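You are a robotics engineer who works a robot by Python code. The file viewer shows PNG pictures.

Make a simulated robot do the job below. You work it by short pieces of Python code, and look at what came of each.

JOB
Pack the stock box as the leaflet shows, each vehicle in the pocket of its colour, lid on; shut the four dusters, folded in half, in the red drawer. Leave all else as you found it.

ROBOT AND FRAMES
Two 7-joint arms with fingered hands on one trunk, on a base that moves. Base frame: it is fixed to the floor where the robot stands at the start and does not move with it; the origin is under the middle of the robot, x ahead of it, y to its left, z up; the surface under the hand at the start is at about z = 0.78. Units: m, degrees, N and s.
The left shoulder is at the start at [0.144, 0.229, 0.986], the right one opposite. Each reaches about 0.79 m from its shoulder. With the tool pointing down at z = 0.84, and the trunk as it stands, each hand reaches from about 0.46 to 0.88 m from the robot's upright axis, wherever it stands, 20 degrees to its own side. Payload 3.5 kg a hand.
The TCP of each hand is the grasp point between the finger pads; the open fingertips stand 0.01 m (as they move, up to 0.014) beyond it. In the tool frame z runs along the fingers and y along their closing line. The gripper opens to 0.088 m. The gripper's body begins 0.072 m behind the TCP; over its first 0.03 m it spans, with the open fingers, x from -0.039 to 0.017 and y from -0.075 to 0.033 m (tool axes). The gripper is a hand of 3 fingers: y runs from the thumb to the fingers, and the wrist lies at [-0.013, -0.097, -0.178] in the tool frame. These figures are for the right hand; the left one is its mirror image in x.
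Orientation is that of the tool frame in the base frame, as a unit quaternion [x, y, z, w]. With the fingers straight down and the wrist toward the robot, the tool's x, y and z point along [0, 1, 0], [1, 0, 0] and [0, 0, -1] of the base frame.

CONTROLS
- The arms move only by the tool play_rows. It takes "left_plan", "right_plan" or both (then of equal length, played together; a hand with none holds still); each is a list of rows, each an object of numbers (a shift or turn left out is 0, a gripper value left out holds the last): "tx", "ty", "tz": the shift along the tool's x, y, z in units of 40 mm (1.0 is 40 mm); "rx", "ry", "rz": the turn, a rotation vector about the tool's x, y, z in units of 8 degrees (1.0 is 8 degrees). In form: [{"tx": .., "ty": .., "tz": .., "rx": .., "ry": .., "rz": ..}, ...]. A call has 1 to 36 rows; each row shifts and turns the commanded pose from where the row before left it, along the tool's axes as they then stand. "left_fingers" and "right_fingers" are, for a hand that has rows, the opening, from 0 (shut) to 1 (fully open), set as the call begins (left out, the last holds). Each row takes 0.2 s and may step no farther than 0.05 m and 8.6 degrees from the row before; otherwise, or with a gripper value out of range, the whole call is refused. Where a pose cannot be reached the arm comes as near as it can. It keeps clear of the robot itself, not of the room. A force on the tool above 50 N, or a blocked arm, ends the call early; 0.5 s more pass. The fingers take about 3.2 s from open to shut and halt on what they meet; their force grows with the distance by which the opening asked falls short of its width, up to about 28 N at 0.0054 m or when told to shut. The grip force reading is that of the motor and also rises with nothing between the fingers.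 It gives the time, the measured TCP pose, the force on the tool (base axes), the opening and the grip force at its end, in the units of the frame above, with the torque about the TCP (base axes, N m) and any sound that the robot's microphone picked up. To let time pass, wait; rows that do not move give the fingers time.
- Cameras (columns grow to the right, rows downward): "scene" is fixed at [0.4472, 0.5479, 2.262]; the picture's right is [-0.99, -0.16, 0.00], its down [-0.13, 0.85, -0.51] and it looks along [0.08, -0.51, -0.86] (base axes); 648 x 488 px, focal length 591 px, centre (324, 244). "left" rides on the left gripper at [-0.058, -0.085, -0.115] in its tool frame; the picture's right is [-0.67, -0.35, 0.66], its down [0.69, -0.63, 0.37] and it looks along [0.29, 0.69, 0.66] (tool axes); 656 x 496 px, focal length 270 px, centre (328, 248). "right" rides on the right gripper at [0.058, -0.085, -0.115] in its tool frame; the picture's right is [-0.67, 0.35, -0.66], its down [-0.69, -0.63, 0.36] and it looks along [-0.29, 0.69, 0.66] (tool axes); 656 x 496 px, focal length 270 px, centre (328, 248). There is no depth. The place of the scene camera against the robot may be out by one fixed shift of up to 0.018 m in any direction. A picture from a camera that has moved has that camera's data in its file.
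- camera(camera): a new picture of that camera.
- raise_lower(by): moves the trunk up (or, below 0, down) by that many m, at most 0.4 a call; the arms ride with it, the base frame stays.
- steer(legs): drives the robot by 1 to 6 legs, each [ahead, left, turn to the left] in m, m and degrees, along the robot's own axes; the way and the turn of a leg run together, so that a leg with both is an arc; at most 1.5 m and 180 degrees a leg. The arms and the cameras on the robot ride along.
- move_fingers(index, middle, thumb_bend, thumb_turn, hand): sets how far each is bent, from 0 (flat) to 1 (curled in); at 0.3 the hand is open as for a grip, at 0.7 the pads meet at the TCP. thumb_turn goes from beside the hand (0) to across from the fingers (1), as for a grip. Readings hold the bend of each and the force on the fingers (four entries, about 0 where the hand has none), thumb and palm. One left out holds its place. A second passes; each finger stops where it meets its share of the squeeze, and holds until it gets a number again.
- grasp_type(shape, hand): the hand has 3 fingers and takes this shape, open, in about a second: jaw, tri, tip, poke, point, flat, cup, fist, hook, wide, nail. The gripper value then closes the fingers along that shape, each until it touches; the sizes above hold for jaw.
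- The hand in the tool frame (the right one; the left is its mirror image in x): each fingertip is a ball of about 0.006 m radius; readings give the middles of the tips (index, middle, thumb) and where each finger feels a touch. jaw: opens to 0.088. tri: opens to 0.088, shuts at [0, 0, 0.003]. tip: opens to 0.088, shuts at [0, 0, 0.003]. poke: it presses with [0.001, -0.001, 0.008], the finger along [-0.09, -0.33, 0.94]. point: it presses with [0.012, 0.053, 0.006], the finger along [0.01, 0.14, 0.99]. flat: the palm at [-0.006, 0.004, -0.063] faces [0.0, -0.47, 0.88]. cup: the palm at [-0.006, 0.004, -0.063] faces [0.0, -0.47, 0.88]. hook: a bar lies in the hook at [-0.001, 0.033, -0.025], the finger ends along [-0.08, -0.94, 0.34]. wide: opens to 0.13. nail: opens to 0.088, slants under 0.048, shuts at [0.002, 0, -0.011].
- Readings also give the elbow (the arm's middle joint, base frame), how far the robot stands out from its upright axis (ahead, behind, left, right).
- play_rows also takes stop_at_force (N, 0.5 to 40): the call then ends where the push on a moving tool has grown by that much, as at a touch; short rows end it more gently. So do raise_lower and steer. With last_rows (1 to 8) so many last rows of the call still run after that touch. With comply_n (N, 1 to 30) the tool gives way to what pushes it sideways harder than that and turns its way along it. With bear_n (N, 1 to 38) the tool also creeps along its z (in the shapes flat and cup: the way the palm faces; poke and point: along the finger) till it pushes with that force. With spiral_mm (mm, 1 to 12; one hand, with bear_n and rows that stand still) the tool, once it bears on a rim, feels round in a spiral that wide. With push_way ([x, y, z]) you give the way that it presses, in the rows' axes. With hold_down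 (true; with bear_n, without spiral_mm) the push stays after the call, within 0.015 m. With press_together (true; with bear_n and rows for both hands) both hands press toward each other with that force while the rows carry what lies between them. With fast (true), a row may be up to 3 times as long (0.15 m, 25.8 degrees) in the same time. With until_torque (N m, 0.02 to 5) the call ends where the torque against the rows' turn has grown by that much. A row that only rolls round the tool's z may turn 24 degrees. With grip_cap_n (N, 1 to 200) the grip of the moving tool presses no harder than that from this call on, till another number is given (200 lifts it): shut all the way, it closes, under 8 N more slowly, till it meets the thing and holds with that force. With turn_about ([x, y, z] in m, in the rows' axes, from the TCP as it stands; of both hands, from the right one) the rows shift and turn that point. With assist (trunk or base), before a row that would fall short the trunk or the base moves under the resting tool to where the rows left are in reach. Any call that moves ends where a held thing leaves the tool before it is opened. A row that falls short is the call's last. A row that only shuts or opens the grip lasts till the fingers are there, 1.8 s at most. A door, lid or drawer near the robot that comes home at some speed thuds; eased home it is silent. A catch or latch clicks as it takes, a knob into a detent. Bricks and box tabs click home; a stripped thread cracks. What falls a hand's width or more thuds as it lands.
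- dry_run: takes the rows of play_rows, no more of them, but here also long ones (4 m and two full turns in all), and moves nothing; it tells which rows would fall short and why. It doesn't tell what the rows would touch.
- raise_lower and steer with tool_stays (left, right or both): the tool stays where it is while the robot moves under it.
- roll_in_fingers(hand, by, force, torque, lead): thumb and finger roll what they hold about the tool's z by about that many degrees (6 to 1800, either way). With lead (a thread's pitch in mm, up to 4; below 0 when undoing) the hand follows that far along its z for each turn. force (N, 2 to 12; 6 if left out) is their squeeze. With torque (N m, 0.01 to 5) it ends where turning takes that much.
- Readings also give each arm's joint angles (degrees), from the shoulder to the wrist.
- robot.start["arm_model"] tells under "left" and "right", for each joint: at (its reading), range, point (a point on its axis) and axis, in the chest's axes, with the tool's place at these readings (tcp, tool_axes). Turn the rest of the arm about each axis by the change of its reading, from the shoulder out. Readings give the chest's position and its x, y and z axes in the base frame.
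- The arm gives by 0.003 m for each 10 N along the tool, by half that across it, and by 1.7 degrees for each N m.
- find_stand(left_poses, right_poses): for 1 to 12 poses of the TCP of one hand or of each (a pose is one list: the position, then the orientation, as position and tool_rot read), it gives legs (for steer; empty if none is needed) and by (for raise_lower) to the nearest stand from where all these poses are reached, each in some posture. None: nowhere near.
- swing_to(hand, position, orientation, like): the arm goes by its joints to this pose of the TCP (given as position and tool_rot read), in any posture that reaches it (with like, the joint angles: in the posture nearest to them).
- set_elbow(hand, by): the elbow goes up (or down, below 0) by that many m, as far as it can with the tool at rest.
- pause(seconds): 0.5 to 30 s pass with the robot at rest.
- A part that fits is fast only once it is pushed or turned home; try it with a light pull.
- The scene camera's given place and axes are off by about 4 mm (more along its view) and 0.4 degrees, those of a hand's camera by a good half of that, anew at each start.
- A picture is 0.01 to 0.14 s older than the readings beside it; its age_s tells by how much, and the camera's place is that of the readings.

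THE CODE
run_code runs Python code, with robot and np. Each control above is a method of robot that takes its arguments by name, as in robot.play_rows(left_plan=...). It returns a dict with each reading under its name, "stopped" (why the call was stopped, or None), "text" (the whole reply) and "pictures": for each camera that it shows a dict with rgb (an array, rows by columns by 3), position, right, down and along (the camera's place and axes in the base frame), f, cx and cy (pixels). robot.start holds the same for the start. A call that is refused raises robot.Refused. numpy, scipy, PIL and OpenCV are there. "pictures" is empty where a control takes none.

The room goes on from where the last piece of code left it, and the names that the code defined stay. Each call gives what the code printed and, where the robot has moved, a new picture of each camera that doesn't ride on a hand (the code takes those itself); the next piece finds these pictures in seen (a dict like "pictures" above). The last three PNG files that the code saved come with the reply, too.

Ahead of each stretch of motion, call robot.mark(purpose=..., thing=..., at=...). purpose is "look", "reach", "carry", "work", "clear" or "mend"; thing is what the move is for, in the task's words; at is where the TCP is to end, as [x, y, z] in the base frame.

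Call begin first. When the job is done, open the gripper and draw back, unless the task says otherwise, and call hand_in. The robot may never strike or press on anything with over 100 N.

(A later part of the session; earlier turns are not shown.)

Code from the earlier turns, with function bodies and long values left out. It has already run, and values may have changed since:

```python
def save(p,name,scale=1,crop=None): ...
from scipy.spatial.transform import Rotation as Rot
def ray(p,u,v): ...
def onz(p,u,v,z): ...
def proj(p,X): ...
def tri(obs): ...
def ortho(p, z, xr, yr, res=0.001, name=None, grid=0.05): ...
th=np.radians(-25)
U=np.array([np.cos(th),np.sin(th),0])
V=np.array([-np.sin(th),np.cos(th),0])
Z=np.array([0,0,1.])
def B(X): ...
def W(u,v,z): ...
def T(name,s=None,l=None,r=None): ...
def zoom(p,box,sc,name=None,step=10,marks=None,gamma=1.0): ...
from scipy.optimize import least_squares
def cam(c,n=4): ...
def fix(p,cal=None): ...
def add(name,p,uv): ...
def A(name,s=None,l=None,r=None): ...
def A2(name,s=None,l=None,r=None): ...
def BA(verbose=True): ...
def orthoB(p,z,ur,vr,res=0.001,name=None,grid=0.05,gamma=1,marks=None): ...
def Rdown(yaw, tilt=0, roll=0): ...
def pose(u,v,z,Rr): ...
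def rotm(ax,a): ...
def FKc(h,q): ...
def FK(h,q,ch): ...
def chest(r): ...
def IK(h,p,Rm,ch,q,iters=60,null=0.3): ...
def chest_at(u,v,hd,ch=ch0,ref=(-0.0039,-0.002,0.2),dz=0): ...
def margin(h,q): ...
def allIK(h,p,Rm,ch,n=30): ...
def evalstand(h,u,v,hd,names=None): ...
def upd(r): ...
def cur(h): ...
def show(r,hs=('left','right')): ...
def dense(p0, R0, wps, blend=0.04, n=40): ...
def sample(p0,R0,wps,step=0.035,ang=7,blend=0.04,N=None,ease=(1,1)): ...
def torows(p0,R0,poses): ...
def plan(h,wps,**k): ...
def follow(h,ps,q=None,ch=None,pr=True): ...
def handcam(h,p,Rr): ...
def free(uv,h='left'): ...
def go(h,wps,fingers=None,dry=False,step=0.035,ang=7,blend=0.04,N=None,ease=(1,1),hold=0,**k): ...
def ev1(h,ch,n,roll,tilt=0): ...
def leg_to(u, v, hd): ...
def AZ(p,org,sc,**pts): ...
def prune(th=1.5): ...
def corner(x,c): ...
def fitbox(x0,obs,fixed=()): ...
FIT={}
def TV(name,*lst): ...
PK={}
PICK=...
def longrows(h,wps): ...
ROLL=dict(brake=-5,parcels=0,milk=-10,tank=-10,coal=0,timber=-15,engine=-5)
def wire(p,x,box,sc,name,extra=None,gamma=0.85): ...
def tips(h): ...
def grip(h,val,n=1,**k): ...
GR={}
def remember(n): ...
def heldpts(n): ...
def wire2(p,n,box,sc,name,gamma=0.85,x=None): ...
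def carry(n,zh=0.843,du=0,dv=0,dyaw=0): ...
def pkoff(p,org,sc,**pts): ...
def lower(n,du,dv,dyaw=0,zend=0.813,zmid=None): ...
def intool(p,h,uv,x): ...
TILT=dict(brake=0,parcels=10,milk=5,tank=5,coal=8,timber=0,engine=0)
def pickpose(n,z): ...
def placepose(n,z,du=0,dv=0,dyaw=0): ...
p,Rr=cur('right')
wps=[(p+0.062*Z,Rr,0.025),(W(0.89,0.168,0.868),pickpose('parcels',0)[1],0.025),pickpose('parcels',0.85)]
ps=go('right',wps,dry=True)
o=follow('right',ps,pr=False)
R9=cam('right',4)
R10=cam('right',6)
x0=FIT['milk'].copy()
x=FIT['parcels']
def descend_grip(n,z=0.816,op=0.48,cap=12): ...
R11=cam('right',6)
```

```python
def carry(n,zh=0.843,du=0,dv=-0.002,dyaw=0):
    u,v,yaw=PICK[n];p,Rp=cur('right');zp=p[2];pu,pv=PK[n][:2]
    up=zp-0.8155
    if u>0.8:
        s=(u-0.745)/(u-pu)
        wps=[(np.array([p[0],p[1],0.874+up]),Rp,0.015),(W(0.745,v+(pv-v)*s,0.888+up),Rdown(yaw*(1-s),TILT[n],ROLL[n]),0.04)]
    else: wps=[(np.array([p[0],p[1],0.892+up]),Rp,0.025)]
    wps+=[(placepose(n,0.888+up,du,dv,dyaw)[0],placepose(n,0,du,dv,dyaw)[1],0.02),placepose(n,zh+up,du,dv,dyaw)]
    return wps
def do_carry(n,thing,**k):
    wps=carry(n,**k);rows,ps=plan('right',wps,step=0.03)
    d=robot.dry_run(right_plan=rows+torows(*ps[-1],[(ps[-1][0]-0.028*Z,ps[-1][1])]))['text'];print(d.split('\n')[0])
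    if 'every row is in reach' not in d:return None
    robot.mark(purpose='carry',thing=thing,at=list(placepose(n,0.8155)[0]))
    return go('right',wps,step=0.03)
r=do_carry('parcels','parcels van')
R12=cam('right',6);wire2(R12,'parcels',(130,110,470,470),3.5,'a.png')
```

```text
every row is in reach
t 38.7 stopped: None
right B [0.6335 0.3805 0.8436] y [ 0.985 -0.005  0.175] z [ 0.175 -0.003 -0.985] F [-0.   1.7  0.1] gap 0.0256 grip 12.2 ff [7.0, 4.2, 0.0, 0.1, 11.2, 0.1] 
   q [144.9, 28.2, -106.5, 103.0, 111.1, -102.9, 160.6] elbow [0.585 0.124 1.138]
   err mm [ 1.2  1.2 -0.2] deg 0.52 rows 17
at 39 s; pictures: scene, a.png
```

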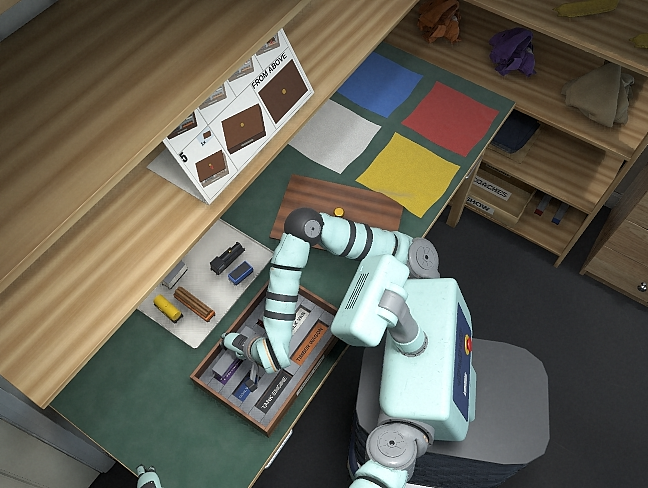

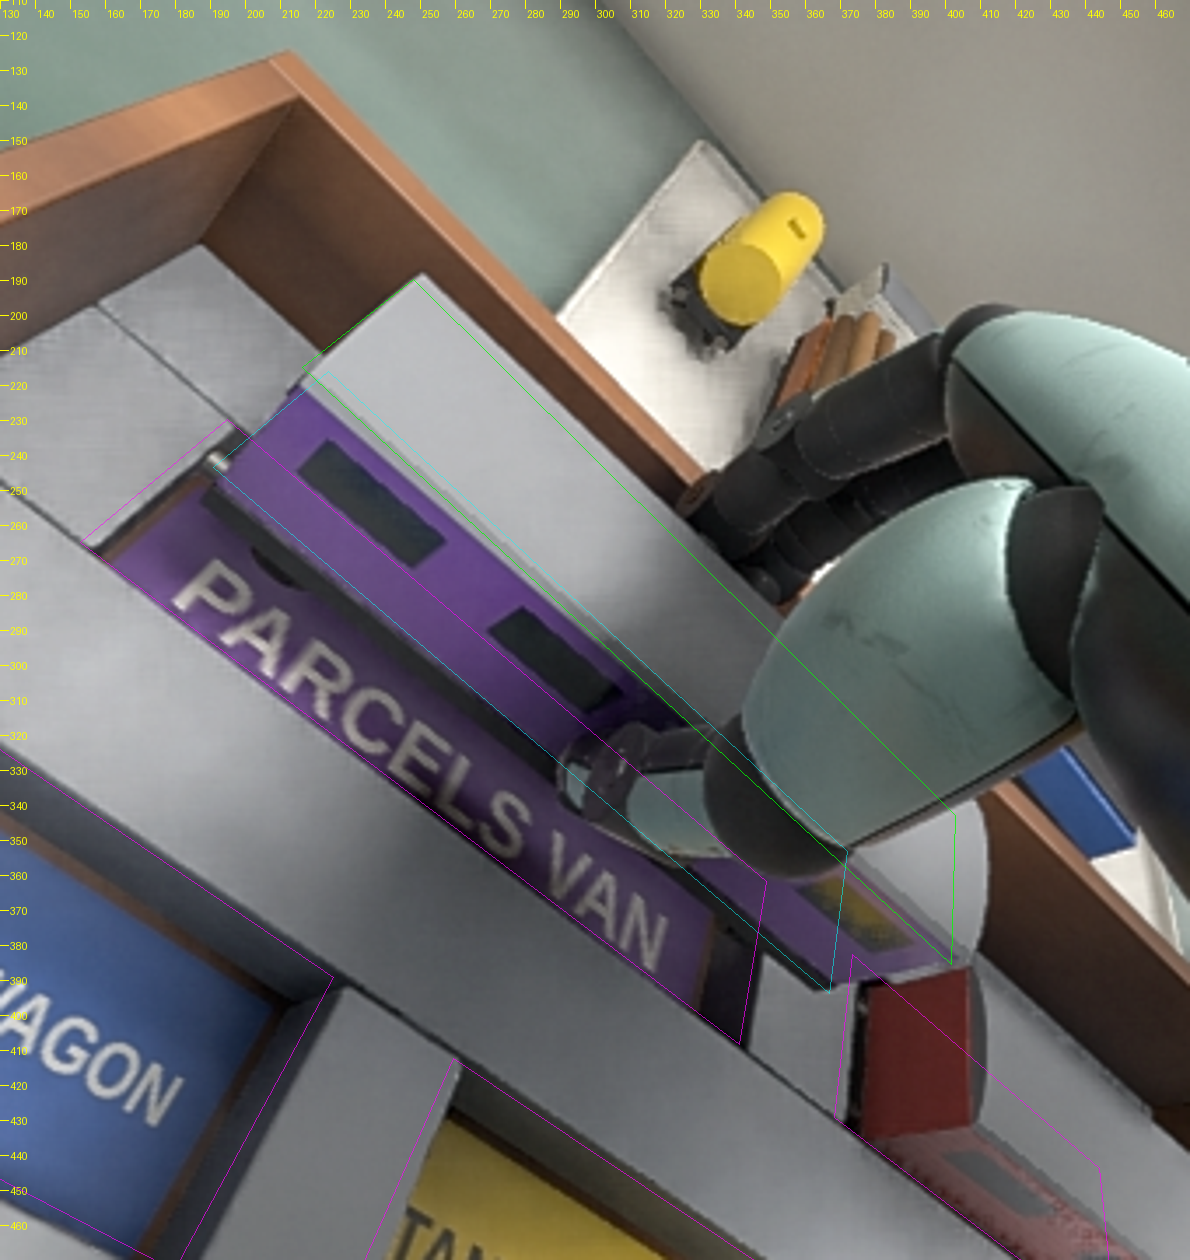

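```python
def local(x,c): return np.array([c[0]*x[3]/2,c[1]*x[4]/2,x[5] if c[2] else x[6]])-[0,0,0.8155]
def vframe(x): return W(x[0],x[1],0.8155),Rot.from_euler('z',x[2]+th)
def sidept(x,p,uv,side=1):
    c,Rv=vframe(x);o,d=ray(fix(p),*uv);o=Rv.inv().apply(o-c);d=Rv.inv().apply(d)
    return o+d*(side*x[4]/2-o[1])/d[1]
def heldfit(n,view,pts,pr=True):
    # pts: (local point, pixel); prior: as gripped
    p0,R0=GR[n];p,Rr=cur('right');D=Rr*R0.inv();c,Rv=vframe(FIT[n]);c=p+D.apply(c-p0);Rv=D*Rv
    pf=fix(view[0])
    def res(y):
        RR=Rot.from_rotvec(y[3:])*Rv;o=[]
        for X,px in pts:o+=list((proj(pf,c+y[:3]+RR.apply(X))-(np.array(view[1])+np.array(px)/view[2]))/0.7)
        return np.r_[o,y[:3]/0.0012,y[3:]/np.radians(3)]
    s=least_squares(res,np.zeros(6),x_scale=[.001]*3+[.02]*3,loss='soft_l1');y=s.x
    c=c+y[:3];RR=Rot.from_rotvec(y[3:])*Rv
    a=B(RR.apply([1,0,0]));up=B(RR.apply([0,0,1]));a=a*np.sign(a[1])
    bot=B(c+RR.apply([0,0,-0.024]))
    print('centre',B(c),'low centre',bot,'yaw off',np.degrees(np.arctan2(-a[0],a[1])).round(2),'left end up',np.degrees(np.arcsin(a[2])).round(2),'lean to +U',np.degrees(np.arcsin(up[0])).round(2),'res',np.abs(s.fun[:-6]*.7).max().round(1),'shift',(B(y[:3])*1000).round(1))
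    return c,RR
x=FIT['parcels'];o=np.array((130,110))
sp=lambda px:sidept(x,R10,o+np.array(px)/3.5)
pts=[(local(x,(1,-1,1)),(421,273))]+[(sp(a),b) for a,b in [((174,508),(302,386)),((101,580),(210,486)),((790,1022),(962,960)),((687,1041),(835,984)),((198,553),(327,440)),((175,579),(297,474)),((310,645),(445,540)),((283,666),(418,570)),((378,701),(520,606)),((349,722),(487,632)),((752,1006),(913,944)),((718,1016),(878,951))]]
c,RR=heldfit('parcels',(R12,(130,110),3.5),pts)
d=pkoff(R12,(130,110),3.5,parcNL=(89,548),parcNR=(748,1048),coalFR=(345,986),tankFL=(462,1066),brakeNL=(843,1126));print(PK['parcels']+d)
```

```text
centre [0.6343 0.3791 0.8432] low centre [0.6351 0.3788 0.8192] yaw off 0.44 left end up -0.69 lean to +U -1.75 res 3.0 shift [ 0.2 -0.7  0.4]
parcNL [ 0.1 -1.3  0. ]
parcNR [ 0.5 -2.5  0. ]
coalFR [-0.1 -2.2  0. ]
tankFL [-0.3 -1.8  0. ]
brakeNL [-0.2 -2.9  0. ]
[0.6323 0.3791 0.8002]
at 39 s; pictures: none, as the robot has not moved
```

```python
r=lower('parcels',-0.0025,0.0003,-0.3,0.8145);print(r['right_fingertips'])
R13=cam('right',4);wire2(R13,'parcels',(130,110,470,470),3,'a.png')
```

```text
t 40.7 stopped: stopped in row 5 (right hand): the force on the tool changed by as much as was asked; the commanded pose now lies on the row's line, as far along as the tool got
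right B [0.6311 0.3809 0.8185] y [ 0.985 -0.003  0.174] z [ 0.174 -0.002 -0.985] F [-0.1  1.5  0.6] gap 0.0248 grip 11.3 ff [7.4, 4.1, 0.0, 0.0, 11.9, 0.0] 
   q [142.8, 26.3, -107.9, 103.3, 108.5, -101.6, 162.9] elbow [0.588 0.133 1.126]
   err mm [0.1 0.1 4. ] deg 0.47 rows 5
time: 40.7
[[0.0046, 0.0183, 0.0027], [-0.0095, 0.0188, 0.0044], [-0.0009, -0.0205, 0.0016]]
at 41 s; pictures: scene, a.png
```

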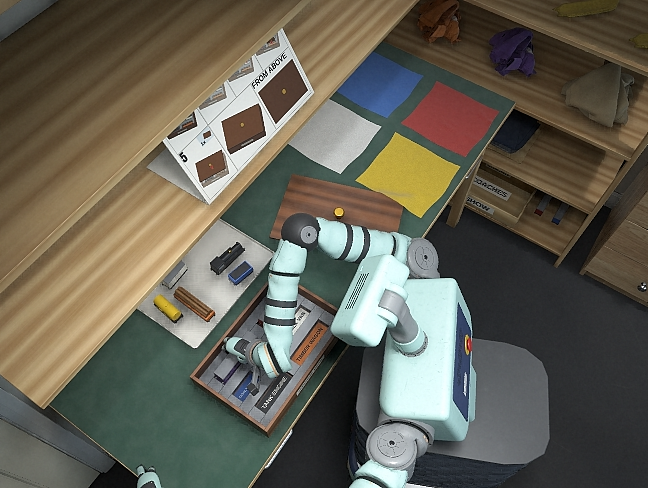

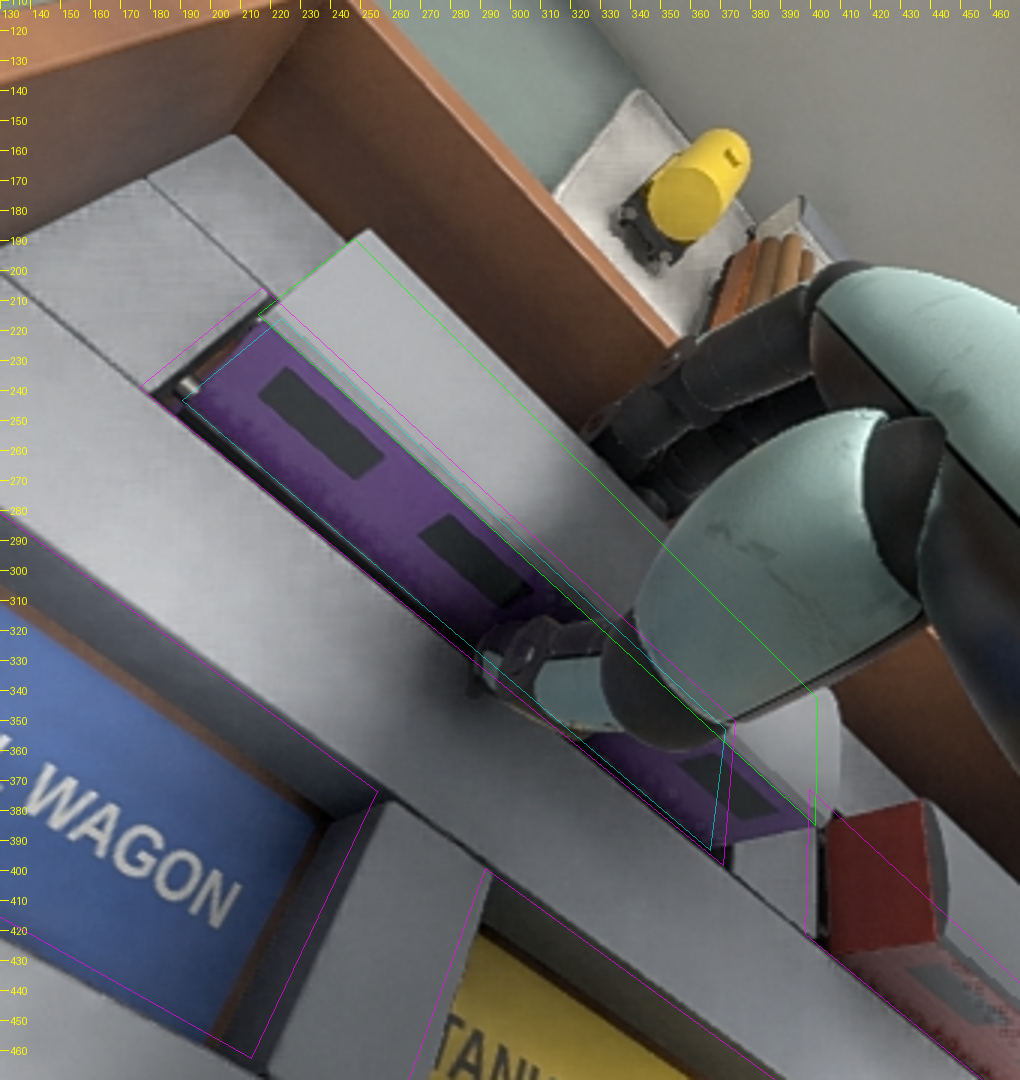

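```python
TILT.update(milk=0,tank=0,coal=5);ROLL.update(milk=-15)
FIT['milk'][:]=[0.9232,0.2919,np.radians(92.9),0.073,0.0295,0.8238,0.7978];PICK['milk']=(0.9232,0.2919,2.9)
def release_to(prev,n,thing,zh=0.85,op=0.41):
    robot.mark(purpose='clear',thing=prev,at=list(cur('right')[0]+0.06*Z))
    r=grip('right',op)
    p,Rr=cur('right');u,v,yaw=PICK[n];b=B(p)
    s=1-0.03/np.hypot(u-b[0],v-b[1])
    wps=[(np.array([p[0],p[1],0.88]),Rr,0.025),(W(b[0]+(u-b[0])*s,b[1]+(v-b[1])*s,0.872),pickpose(n,0)[1],0.025),pickpose(n,zh)]
    rows,ps=plan('right',wps);d=robot.dry_run(right_plan=rows)['text'];print(d.split('\n')[0])
    if 'every row is in reach' not in d:return None
    robot.mark(purpose='reach',thing=thing,at=list(pickpose(n,0.816)[0]))
    return go('right',wps)
r=release_to('parcels van','milk','milk van')
R14=cam('right',6);wire(R14,[FIT['milk'],FIT['timber']],(130,110,470,470),3.5,'a.png',tips('right'))
```

```text
t 42.2 stopped: None
right B [0.6315 0.3808 0.8184] y [ 0.985 -0.006  0.174] z [ 0.174 -0.002 -0.985] F [1.1 1.  2.5] gap 0.0364 grip 0.0 ff [0.1, 0.1, 0.1, 0.1, 2.3, 0.0] 
   q [142.8, 26.3, -107.9, 103.2, 108.5, -101.6, 162.9] elbow [0.588 0.133 1.125]
   tips [[0.0047, 0.0236, 0.0041], [-0.0098, 0.0243, 0.0038], [-0.0011, -0.0262, 0.0017]]
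every row is in reach
t 46.1 stopped: None
right B [0.9223 0.2916 0.8499] y [0.999 0.045 0.002] z [ 0.014 -0.257 -0.966] F [-0.2  1.3  1.1] gap 0.0364 grip 0.0 ff [0.0, 0.0, 0.0, 0.1, 0.1, 0.1] 
   q [122.8, 35.4, -97.5, 46.0, 101.7, -91.9, 85.0] elbow [0.649 0.085 1.04 ]
   err mm [-0.9 -0.3 -0.1] deg 0.38 rows 13
at 46 s; pictures: scene, a.png
```

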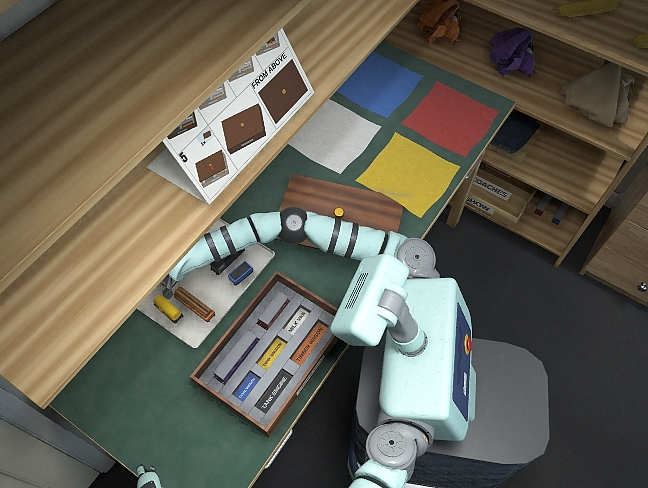

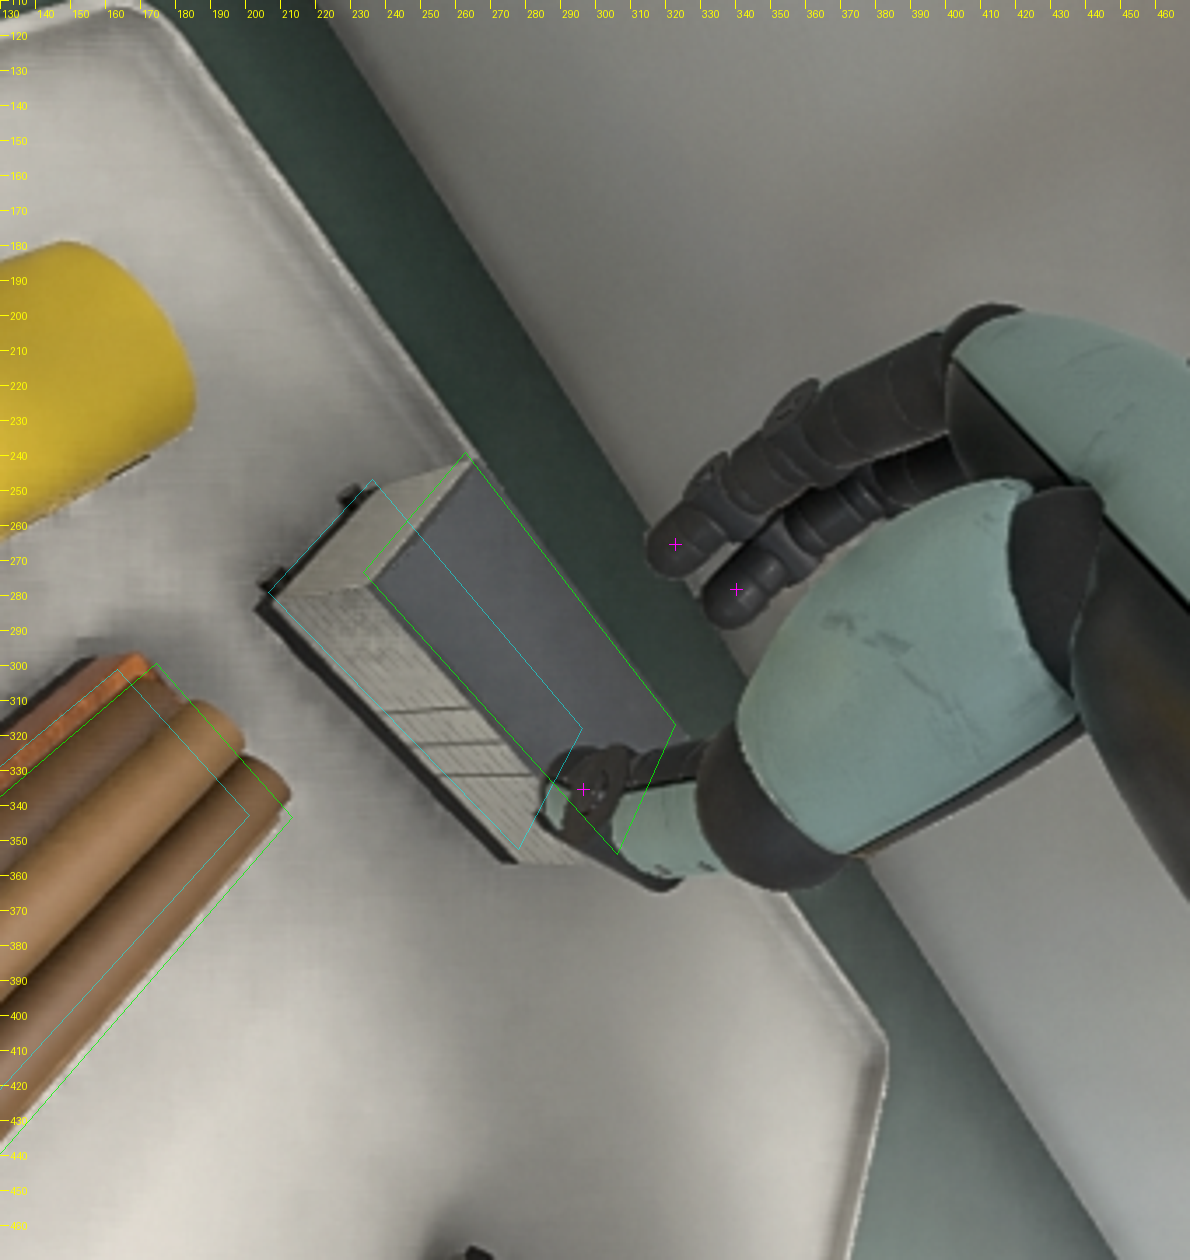

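```python
FIT['milk']=fitbox(FIT['milk'],[((R14,(130,110),3.5),[((1,1,1),(367,586)),((1,1,0),(273,598)),((1,-1,1),(473,458)),((1,-1,0),(378,485)),((-1,1,0),(519,861))])],fixed=(3,4,5,6))
x=FIT['milk'];PICK['milk']=(x[0],x[1],np.degrees(x[2])-90)
r=descend_grip('milk',0.816,op=0.45)
R15=cam('right',6);wire(R15,[FIT['milk'],FIT['timber']],(130,110,470,470),3,'a.png',tips('right'))
```

```text
u 0.9224 v 0.2903 yaw 91.8 L 0.0730 W 0.0295 zt 0.8238 zb 0.7978 rms 0.64 max 1.9
t 48.0 stopped: None
right B [0.9221 0.2902 0.8156] y [0.999 0.037 0.002] z [ 0.012 -0.258 -0.966] F [0.2 0.4 1.6] gap 0.0392 grip 0.0 ff [0.1, 0.0, 0.0, 0.0, 0.0, 0.0] 
   q [119.8, 35.0, -98.2, 47.3, 99.1, -89.5, 87.2] elbow [0.652 0.085 1.023]
   err mm [-0.3 -0.2 -0.4] deg 0.33 rows 3
t 49.5 stopped: None
right B [0.9221 0.2901 0.8158] y [0.999 0.037 0.002] z [ 0.012 -0.258 -0.966] F [0.2 0.7 1.7] gap 0.0252 grip 12.6 ff [7.9, 3.0, 0.1, 0.0, 10.9, 0.1] 
   q [119.8, 35.1, -98.2, 47.4, 99.1, -89.5, 87.2] elbow [0.653 0.084 1.024]
   tips [[0.0043, 0.017, 0.0038], [-0.0085, 0.0178, 0.0028], [0.0, -0.0217, 0.0016]]
[[0.005, 0.0141, 0.0039], [-0.0086, 0.0138, 0.0032], [-0.0002, -0.0176, 0.0027]]
at 49 s; pictures: scene, a.png
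```

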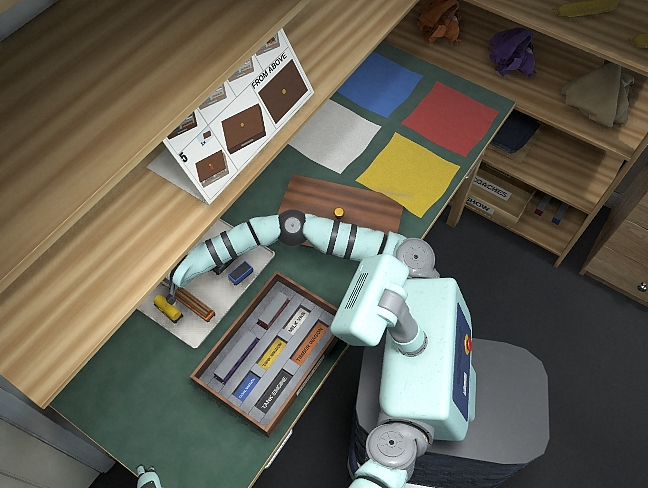

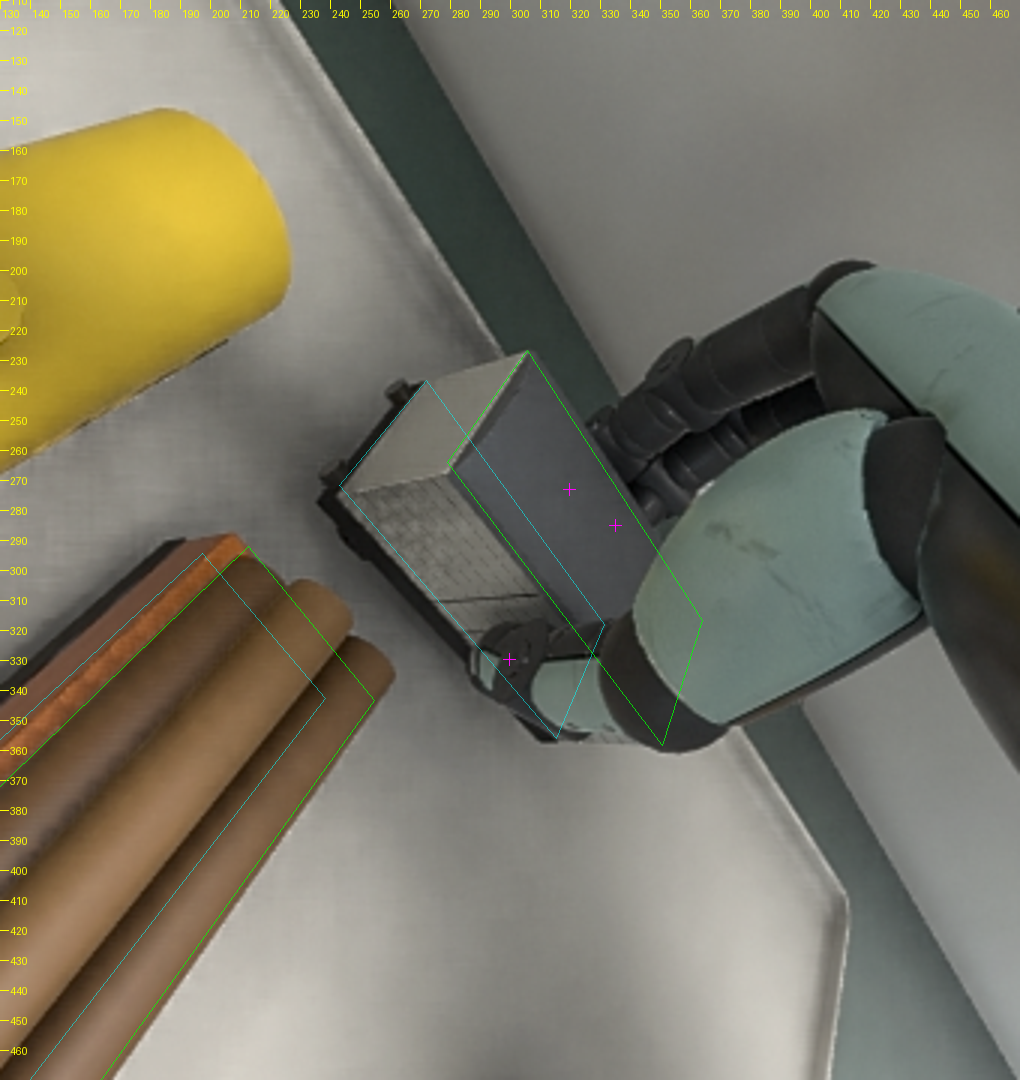

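```python
r=do_carry('milk','milk van',du=0.001,dv=-0.002)
if r: R16=cam('right',6);wire2(R16,'milk',(130,110,470,470),3.5,'a.png')
```

```text
every row is in reach
t 54.0 stopped: None
right B [0.5708 0.2068 0.8442] y [ 1.     0.005 -0.005] z [-0.003 -0.261 -0.965] F [-0.3 -0.3  0.2] gap 0.0252 grip 11.9 ff [7.8, 3.0, 0.0, 0.0, 10.9, 0.0] 
   q [154.2, 45.4, -110.0, 134.1, 128.0, -104.2, 161.7] elbow [0.587 0.033 1.188]
   err mm [0.8 0.8 0.9] deg 0.31 rows 17
at 54 s; pictures: scene, a.png
```

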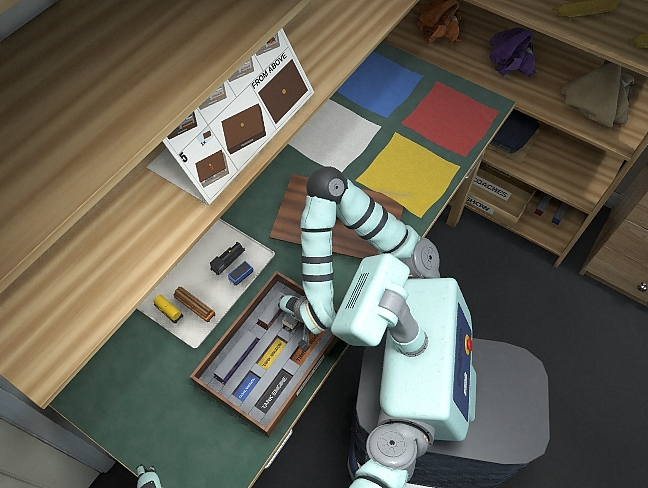

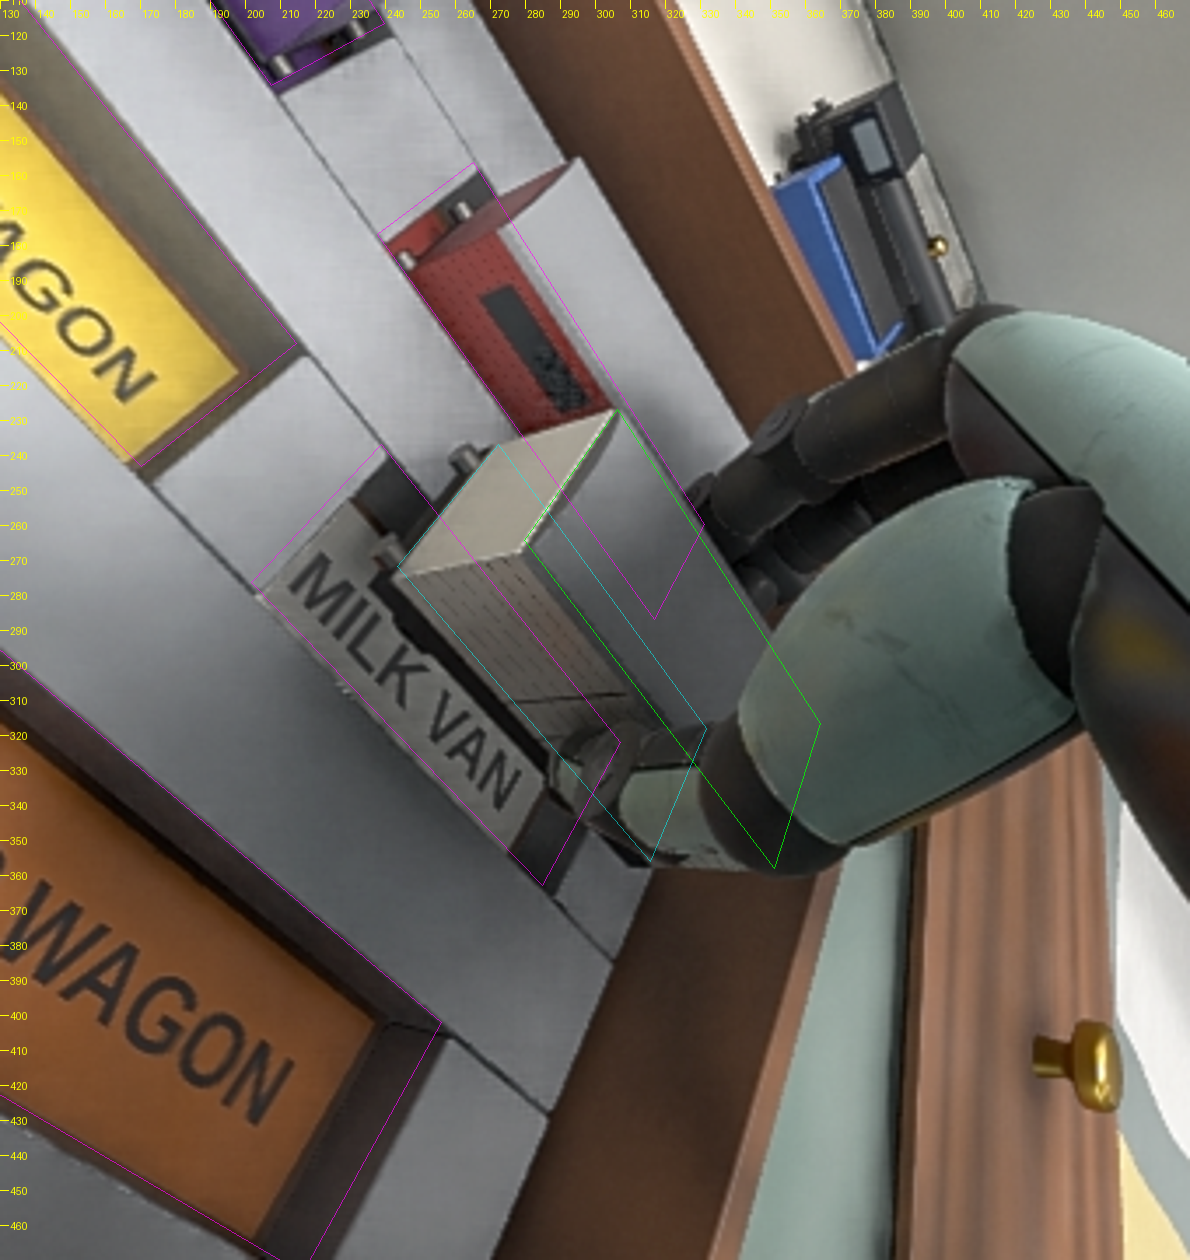

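```python
x=FIT['milk'];o=np.array((130,110))
sp=lambda px:sidept(x,R14,o+np.array(px)/3.5)
pts=[(local(x,(1,-1,1)),(618,408)),(local(x,(1,-1,0)),(503,444))]+[(sp(a),b) for a,b in [((367,586),(523,554)),((273,598),(399,578)),((519,861),(652,864)),((379,713),(513,704))]]
c,RR=heldfit('milk',(R16,(130,110),3.5),pts)
d=pkoff(R16,(130,110),3.5,milkNL=(259,596),milkFL=(390,455),milkNR=(553,900),tankFR=(305,354),tankNR=(153,484),timbFR=(448,1036),brakeNL=(386,245));print(PK['milk']+d)
def corr(n,c,RR,d):
    a=B(RR.apply([1,0,0]));a=a*np.sign(a[1]);bot=B(c+RR.apply([0,0,-0.02]))
    dd=(PK[n]+d-bot)[:2];dy=0.15-np.degrees(np.arctan2(-a[0],a[1]));print('corr',dd*1000,dy);return dd[0],dd[1],dy
cc=corr('milk',c,RR,d)
if max(abs(cc[0]),abs(cc[1]))<0.005 and abs(cc[2])<3:
    r=lower('milk',*cc,0.815);R17=cam('right',4);wire2(R17,'milk',(130,110,470,470),2.5,'a.png')
```

```text
centre [0.5706 0.207  0.8448] low centre [0.5705 0.207  0.8208] yaw off 0.8 left end up -0.03 lean to +U 0.24 res 2.0 shift [-0.5 -0.1  0.9]
milkNL [-0.6 -2.3  0. ]
milkFL [-0.  -2.4  0. ]
milkNR [-0.4 -4.1  0. ]
tankFR [-0.1 -2.1  0. ]
tankNR [-0.5 -2.9  0. ]
timbFR [-0.9 -2.6  0. ]
brakeNL [ 0.2 -2.5  0. ]
[0.5686 0.2053 0.8001]
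corr [-1.8588 -1.6584] -0.6462280088341018
t 56.0 stopped: stopped in row 5 (right hand): the force on the tool changed by as much as was asked; the commanded pose now lies on the row's line, as far along as the tool got
right B [0.5685 0.2055 0.8176] y [ 1.    -0.004 -0.001] z [-0.002 -0.26  -0.966] F [-0.4 -0.4  2.5] gap 0.0248 grip 12.1 ff [8.2, 2.9, 0.1, 0.0, 11.3, 0.0] 
   q [151.3, 42.4, -111.9, 134.8, 123.9, -102.2, 165.5] elbow [0.593 0.05  1.176]
   err mm [-0.4  0.4  2.6] deg 0.28 rows 5
time: 56.0
at 56 s; pictures: scene, a.png
```

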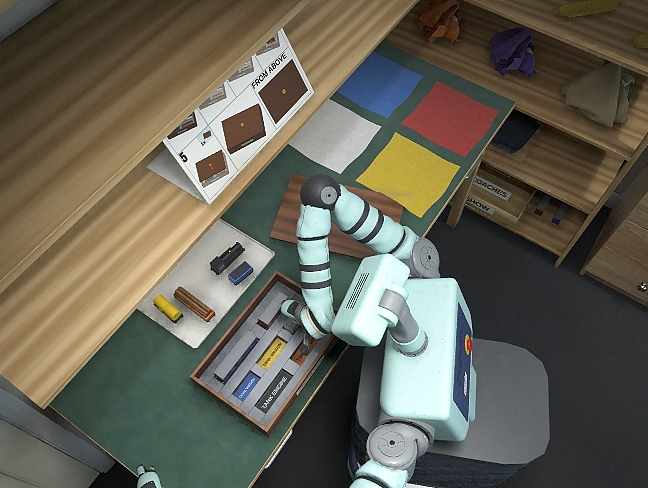

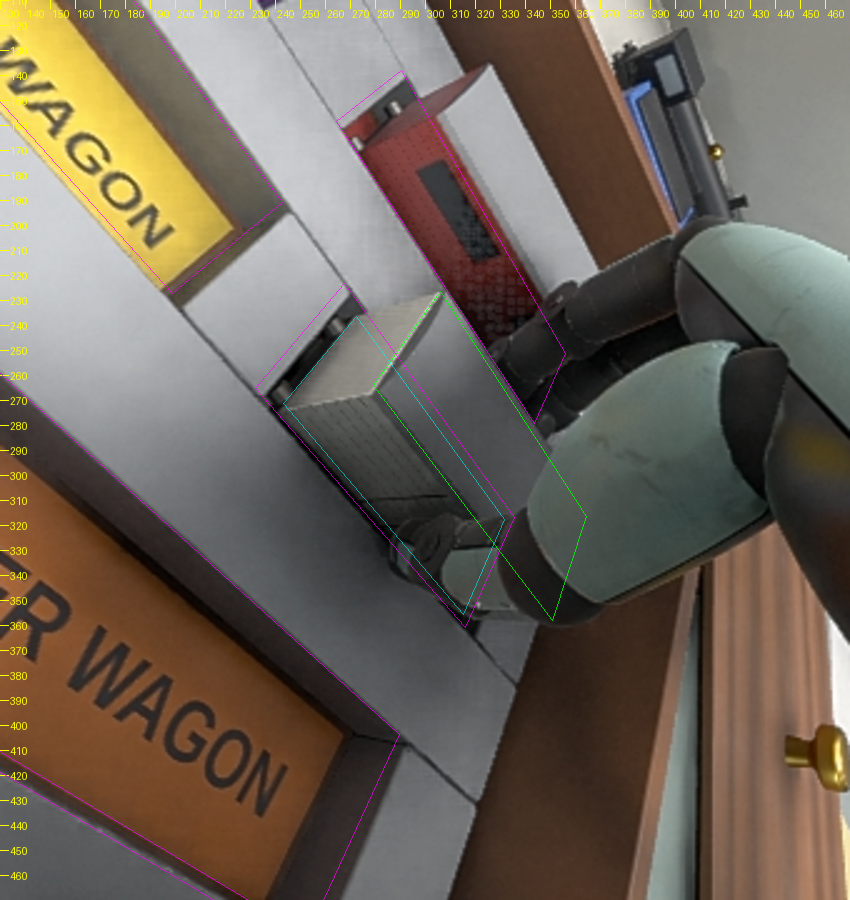

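```python
FIT['tank']=np.array([0.8685,0.3784,np.radians(-6),0.082,0.0295,0.7978,0.7945])
r=release_to('milk van','tank','tank wagon',zh=0.852)
R18=cam('right',6)
def circ(c,ax,rad,n=16):
    ax=ax/np.linalg.norm(ax);e1=np.cross(ax,Z);e1/=np.linalg.norm(e1);e2=np.cross(ax,e1)
    return [c+rad*(np.cos(t)*e1+np.sin(t)*e2) for t in np.linspace(0,2*np.pi,n,endpoint=False)]
a=np.cos(np.radians(-6))*U+np.sin(np.radians(-6))*V;c0=W(0.8685,0.3784,0.8115)
wire(R18,[FIT['tank']],(130,110,470,470),3.5,'a.png',circ(c0-0.036*a,a,0.0145)+circ(c0+0.036*a,a,0.0145)+[W(0.8685,0.3784,0.8278)])
wire(R13,[FIT['tank']],(310,140,400,220),11,'b.png',circ(c0-0.036*a,a,0.0145)+circ(c0+0.036*a,a,0.0145)+[W(0.8685,0.3784,0.8278)])
```

```text
t 57.4 stopped: None
right B [0.5687 0.2054 0.8171] y [ 1.    -0.004 -0.004] z [-0.005 -0.262 -0.965] F [-0.1 -0.   0.4] gap 0.036 grip 0.0 ff [0.0, 0.0, 0.1, 0.0, 0.1, 0.1] 
   q [151.3, 42.4, -111.9, 134.9, 123.8, -102.2, 165.5] elbow [0.593 0.05  1.175]
   tips [[0.0051, 0.0247, 0.0032], [-0.0089, 0.0243, 0.0031], [0.0003, -0.0249, 0.0032]]
every row is in reach
t 61.8 stopped: None
right B [0.8686 0.3768 0.8542] y [0.11  0.994 0.   ] z [ 0.177 -0.019 -0.984] F [-0.2  0.6  0.1] gap 0.0352 grip 0.2 ff [0.0, 0.0, 0.0, 0.0, 0.0, 0.0] 
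   q [111.0, 40.6, -68.0, 51.1, 116.1, -70.4, -9.4] elbow [0.667 0.048 0.999]
   err mm [ 0.1 -1.6  2.2] deg 0.42 rows 17
at 62 s; pictures: scene, a.png, b.png
```

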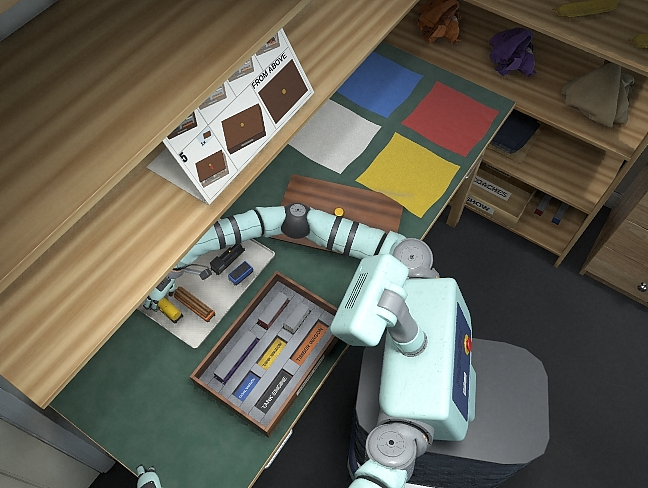

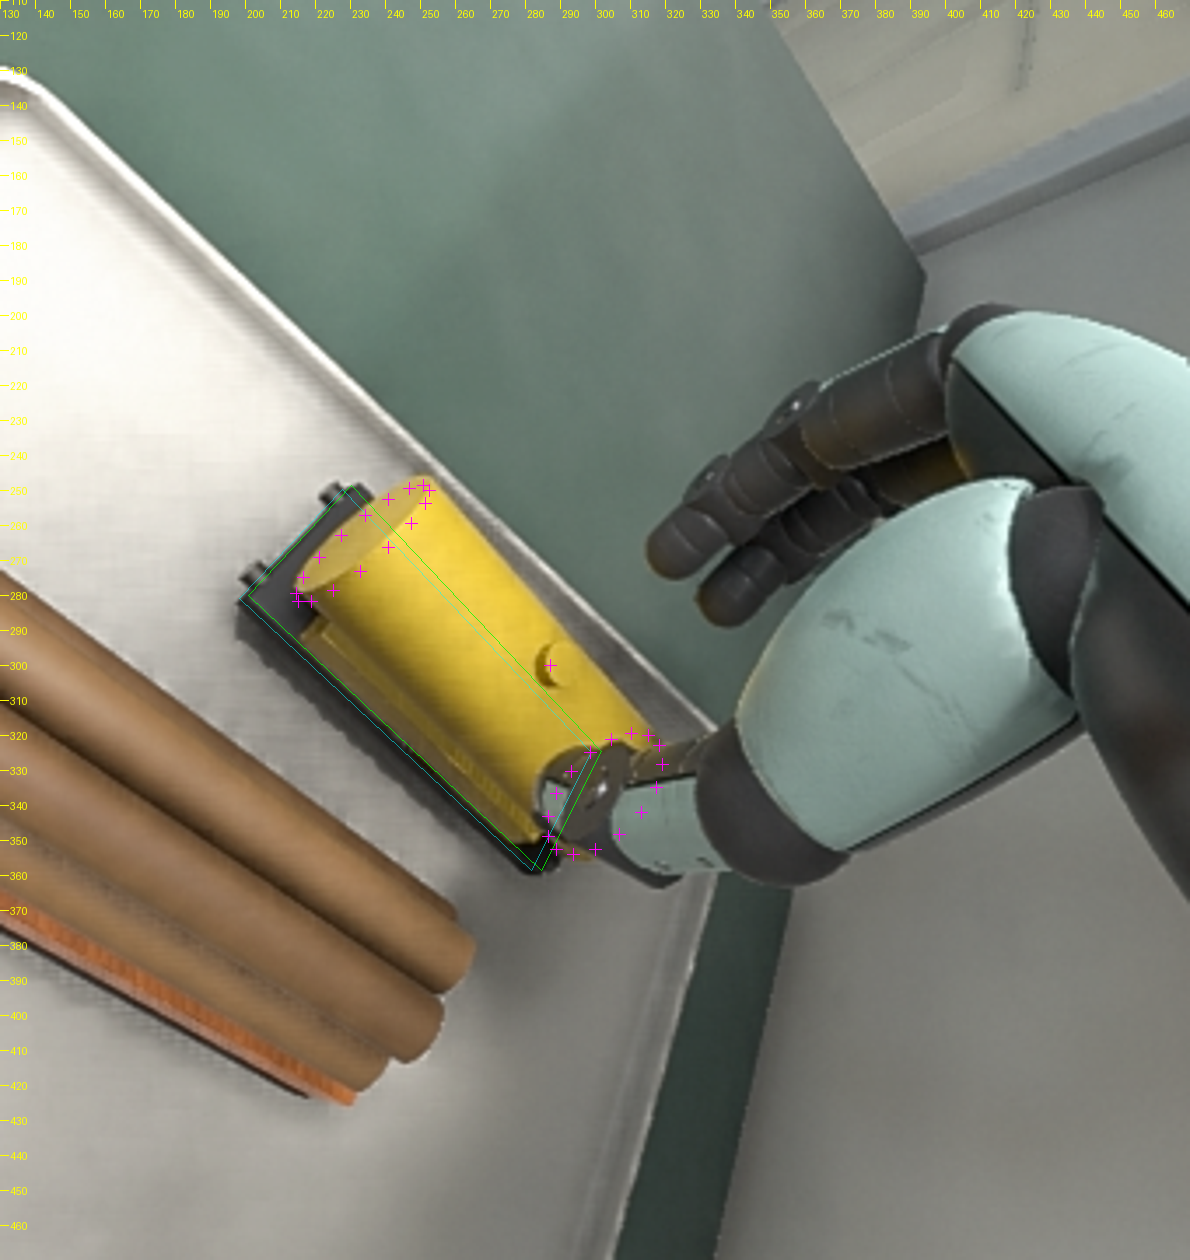

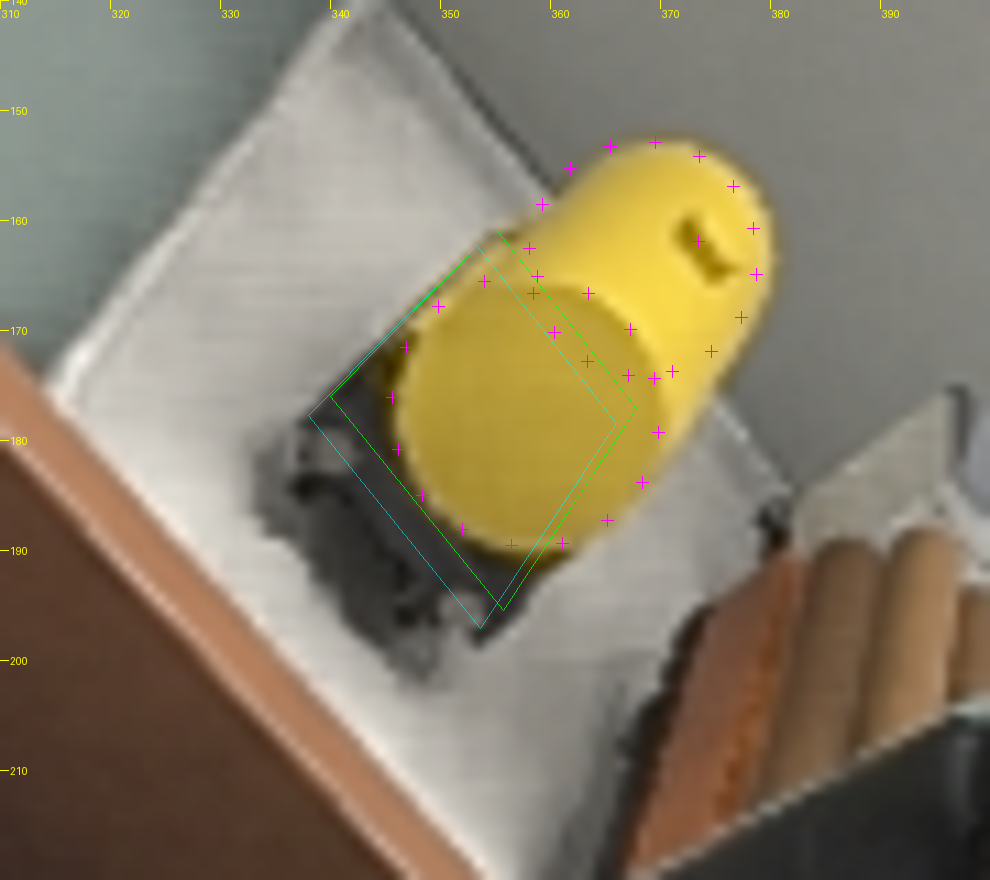

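```python
PICK['tank']=(0.868,0.379,84)
r=descend_grip('tank',0.8148,op=None)
R19=cam('right',6);wire(R19,[FIT['tank']],(130,110,470,470),3.5,'a.png',circ(c0-0.036*a,a,0.0145)+[W(0.8685,0.3784,0.8278)])
```

```text
t 63.8 stopped: None
right B [0.8684 0.3797 0.8143] y [0.101 0.995 0.006] z [ 0.17  -0.012 -0.985] F [-1.   2.4  1.5] gap 0.0352 grip 0.0 ff [0.1, 0.0, 0.0, 0.0, 0.0, 0.0] 
   q [106.9, 39.5, -67.6, 51.5, 113.4, -66.3, -11.8] elbow [0.668 0.049 0.976]
   err mm [ 0.4  0.7 -0.5] deg 0.43 rows 4
t 65.2 stopped: None
right B [0.8682 0.3796 0.8151] y [0.104 0.995 0.006] z [ 0.17  -0.012 -0.985] F [-0.7  2.1  3.4] gap 0.0216 grip 11.5 ff [9.6, 2.9, 0.0, 0.0, 12.2, 0.0] 
   q [106.9, 39.5, -67.5, 51.4, 113.5, -66.4, -11.8] elbow [0.668 0.049 0.976]
   tips [[0.005, 0.016, 0.0048], [-0.0087, 0.0176, 0.0031], [0.0005, -0.0196, 0.0025]]
[[0.0043, 0.0132, 0.0046], [-0.0095, 0.0127, 0.0027], [-0.0006, -0.0175, 0.0032]]
at 65 s; pictures: scene, a.png
```

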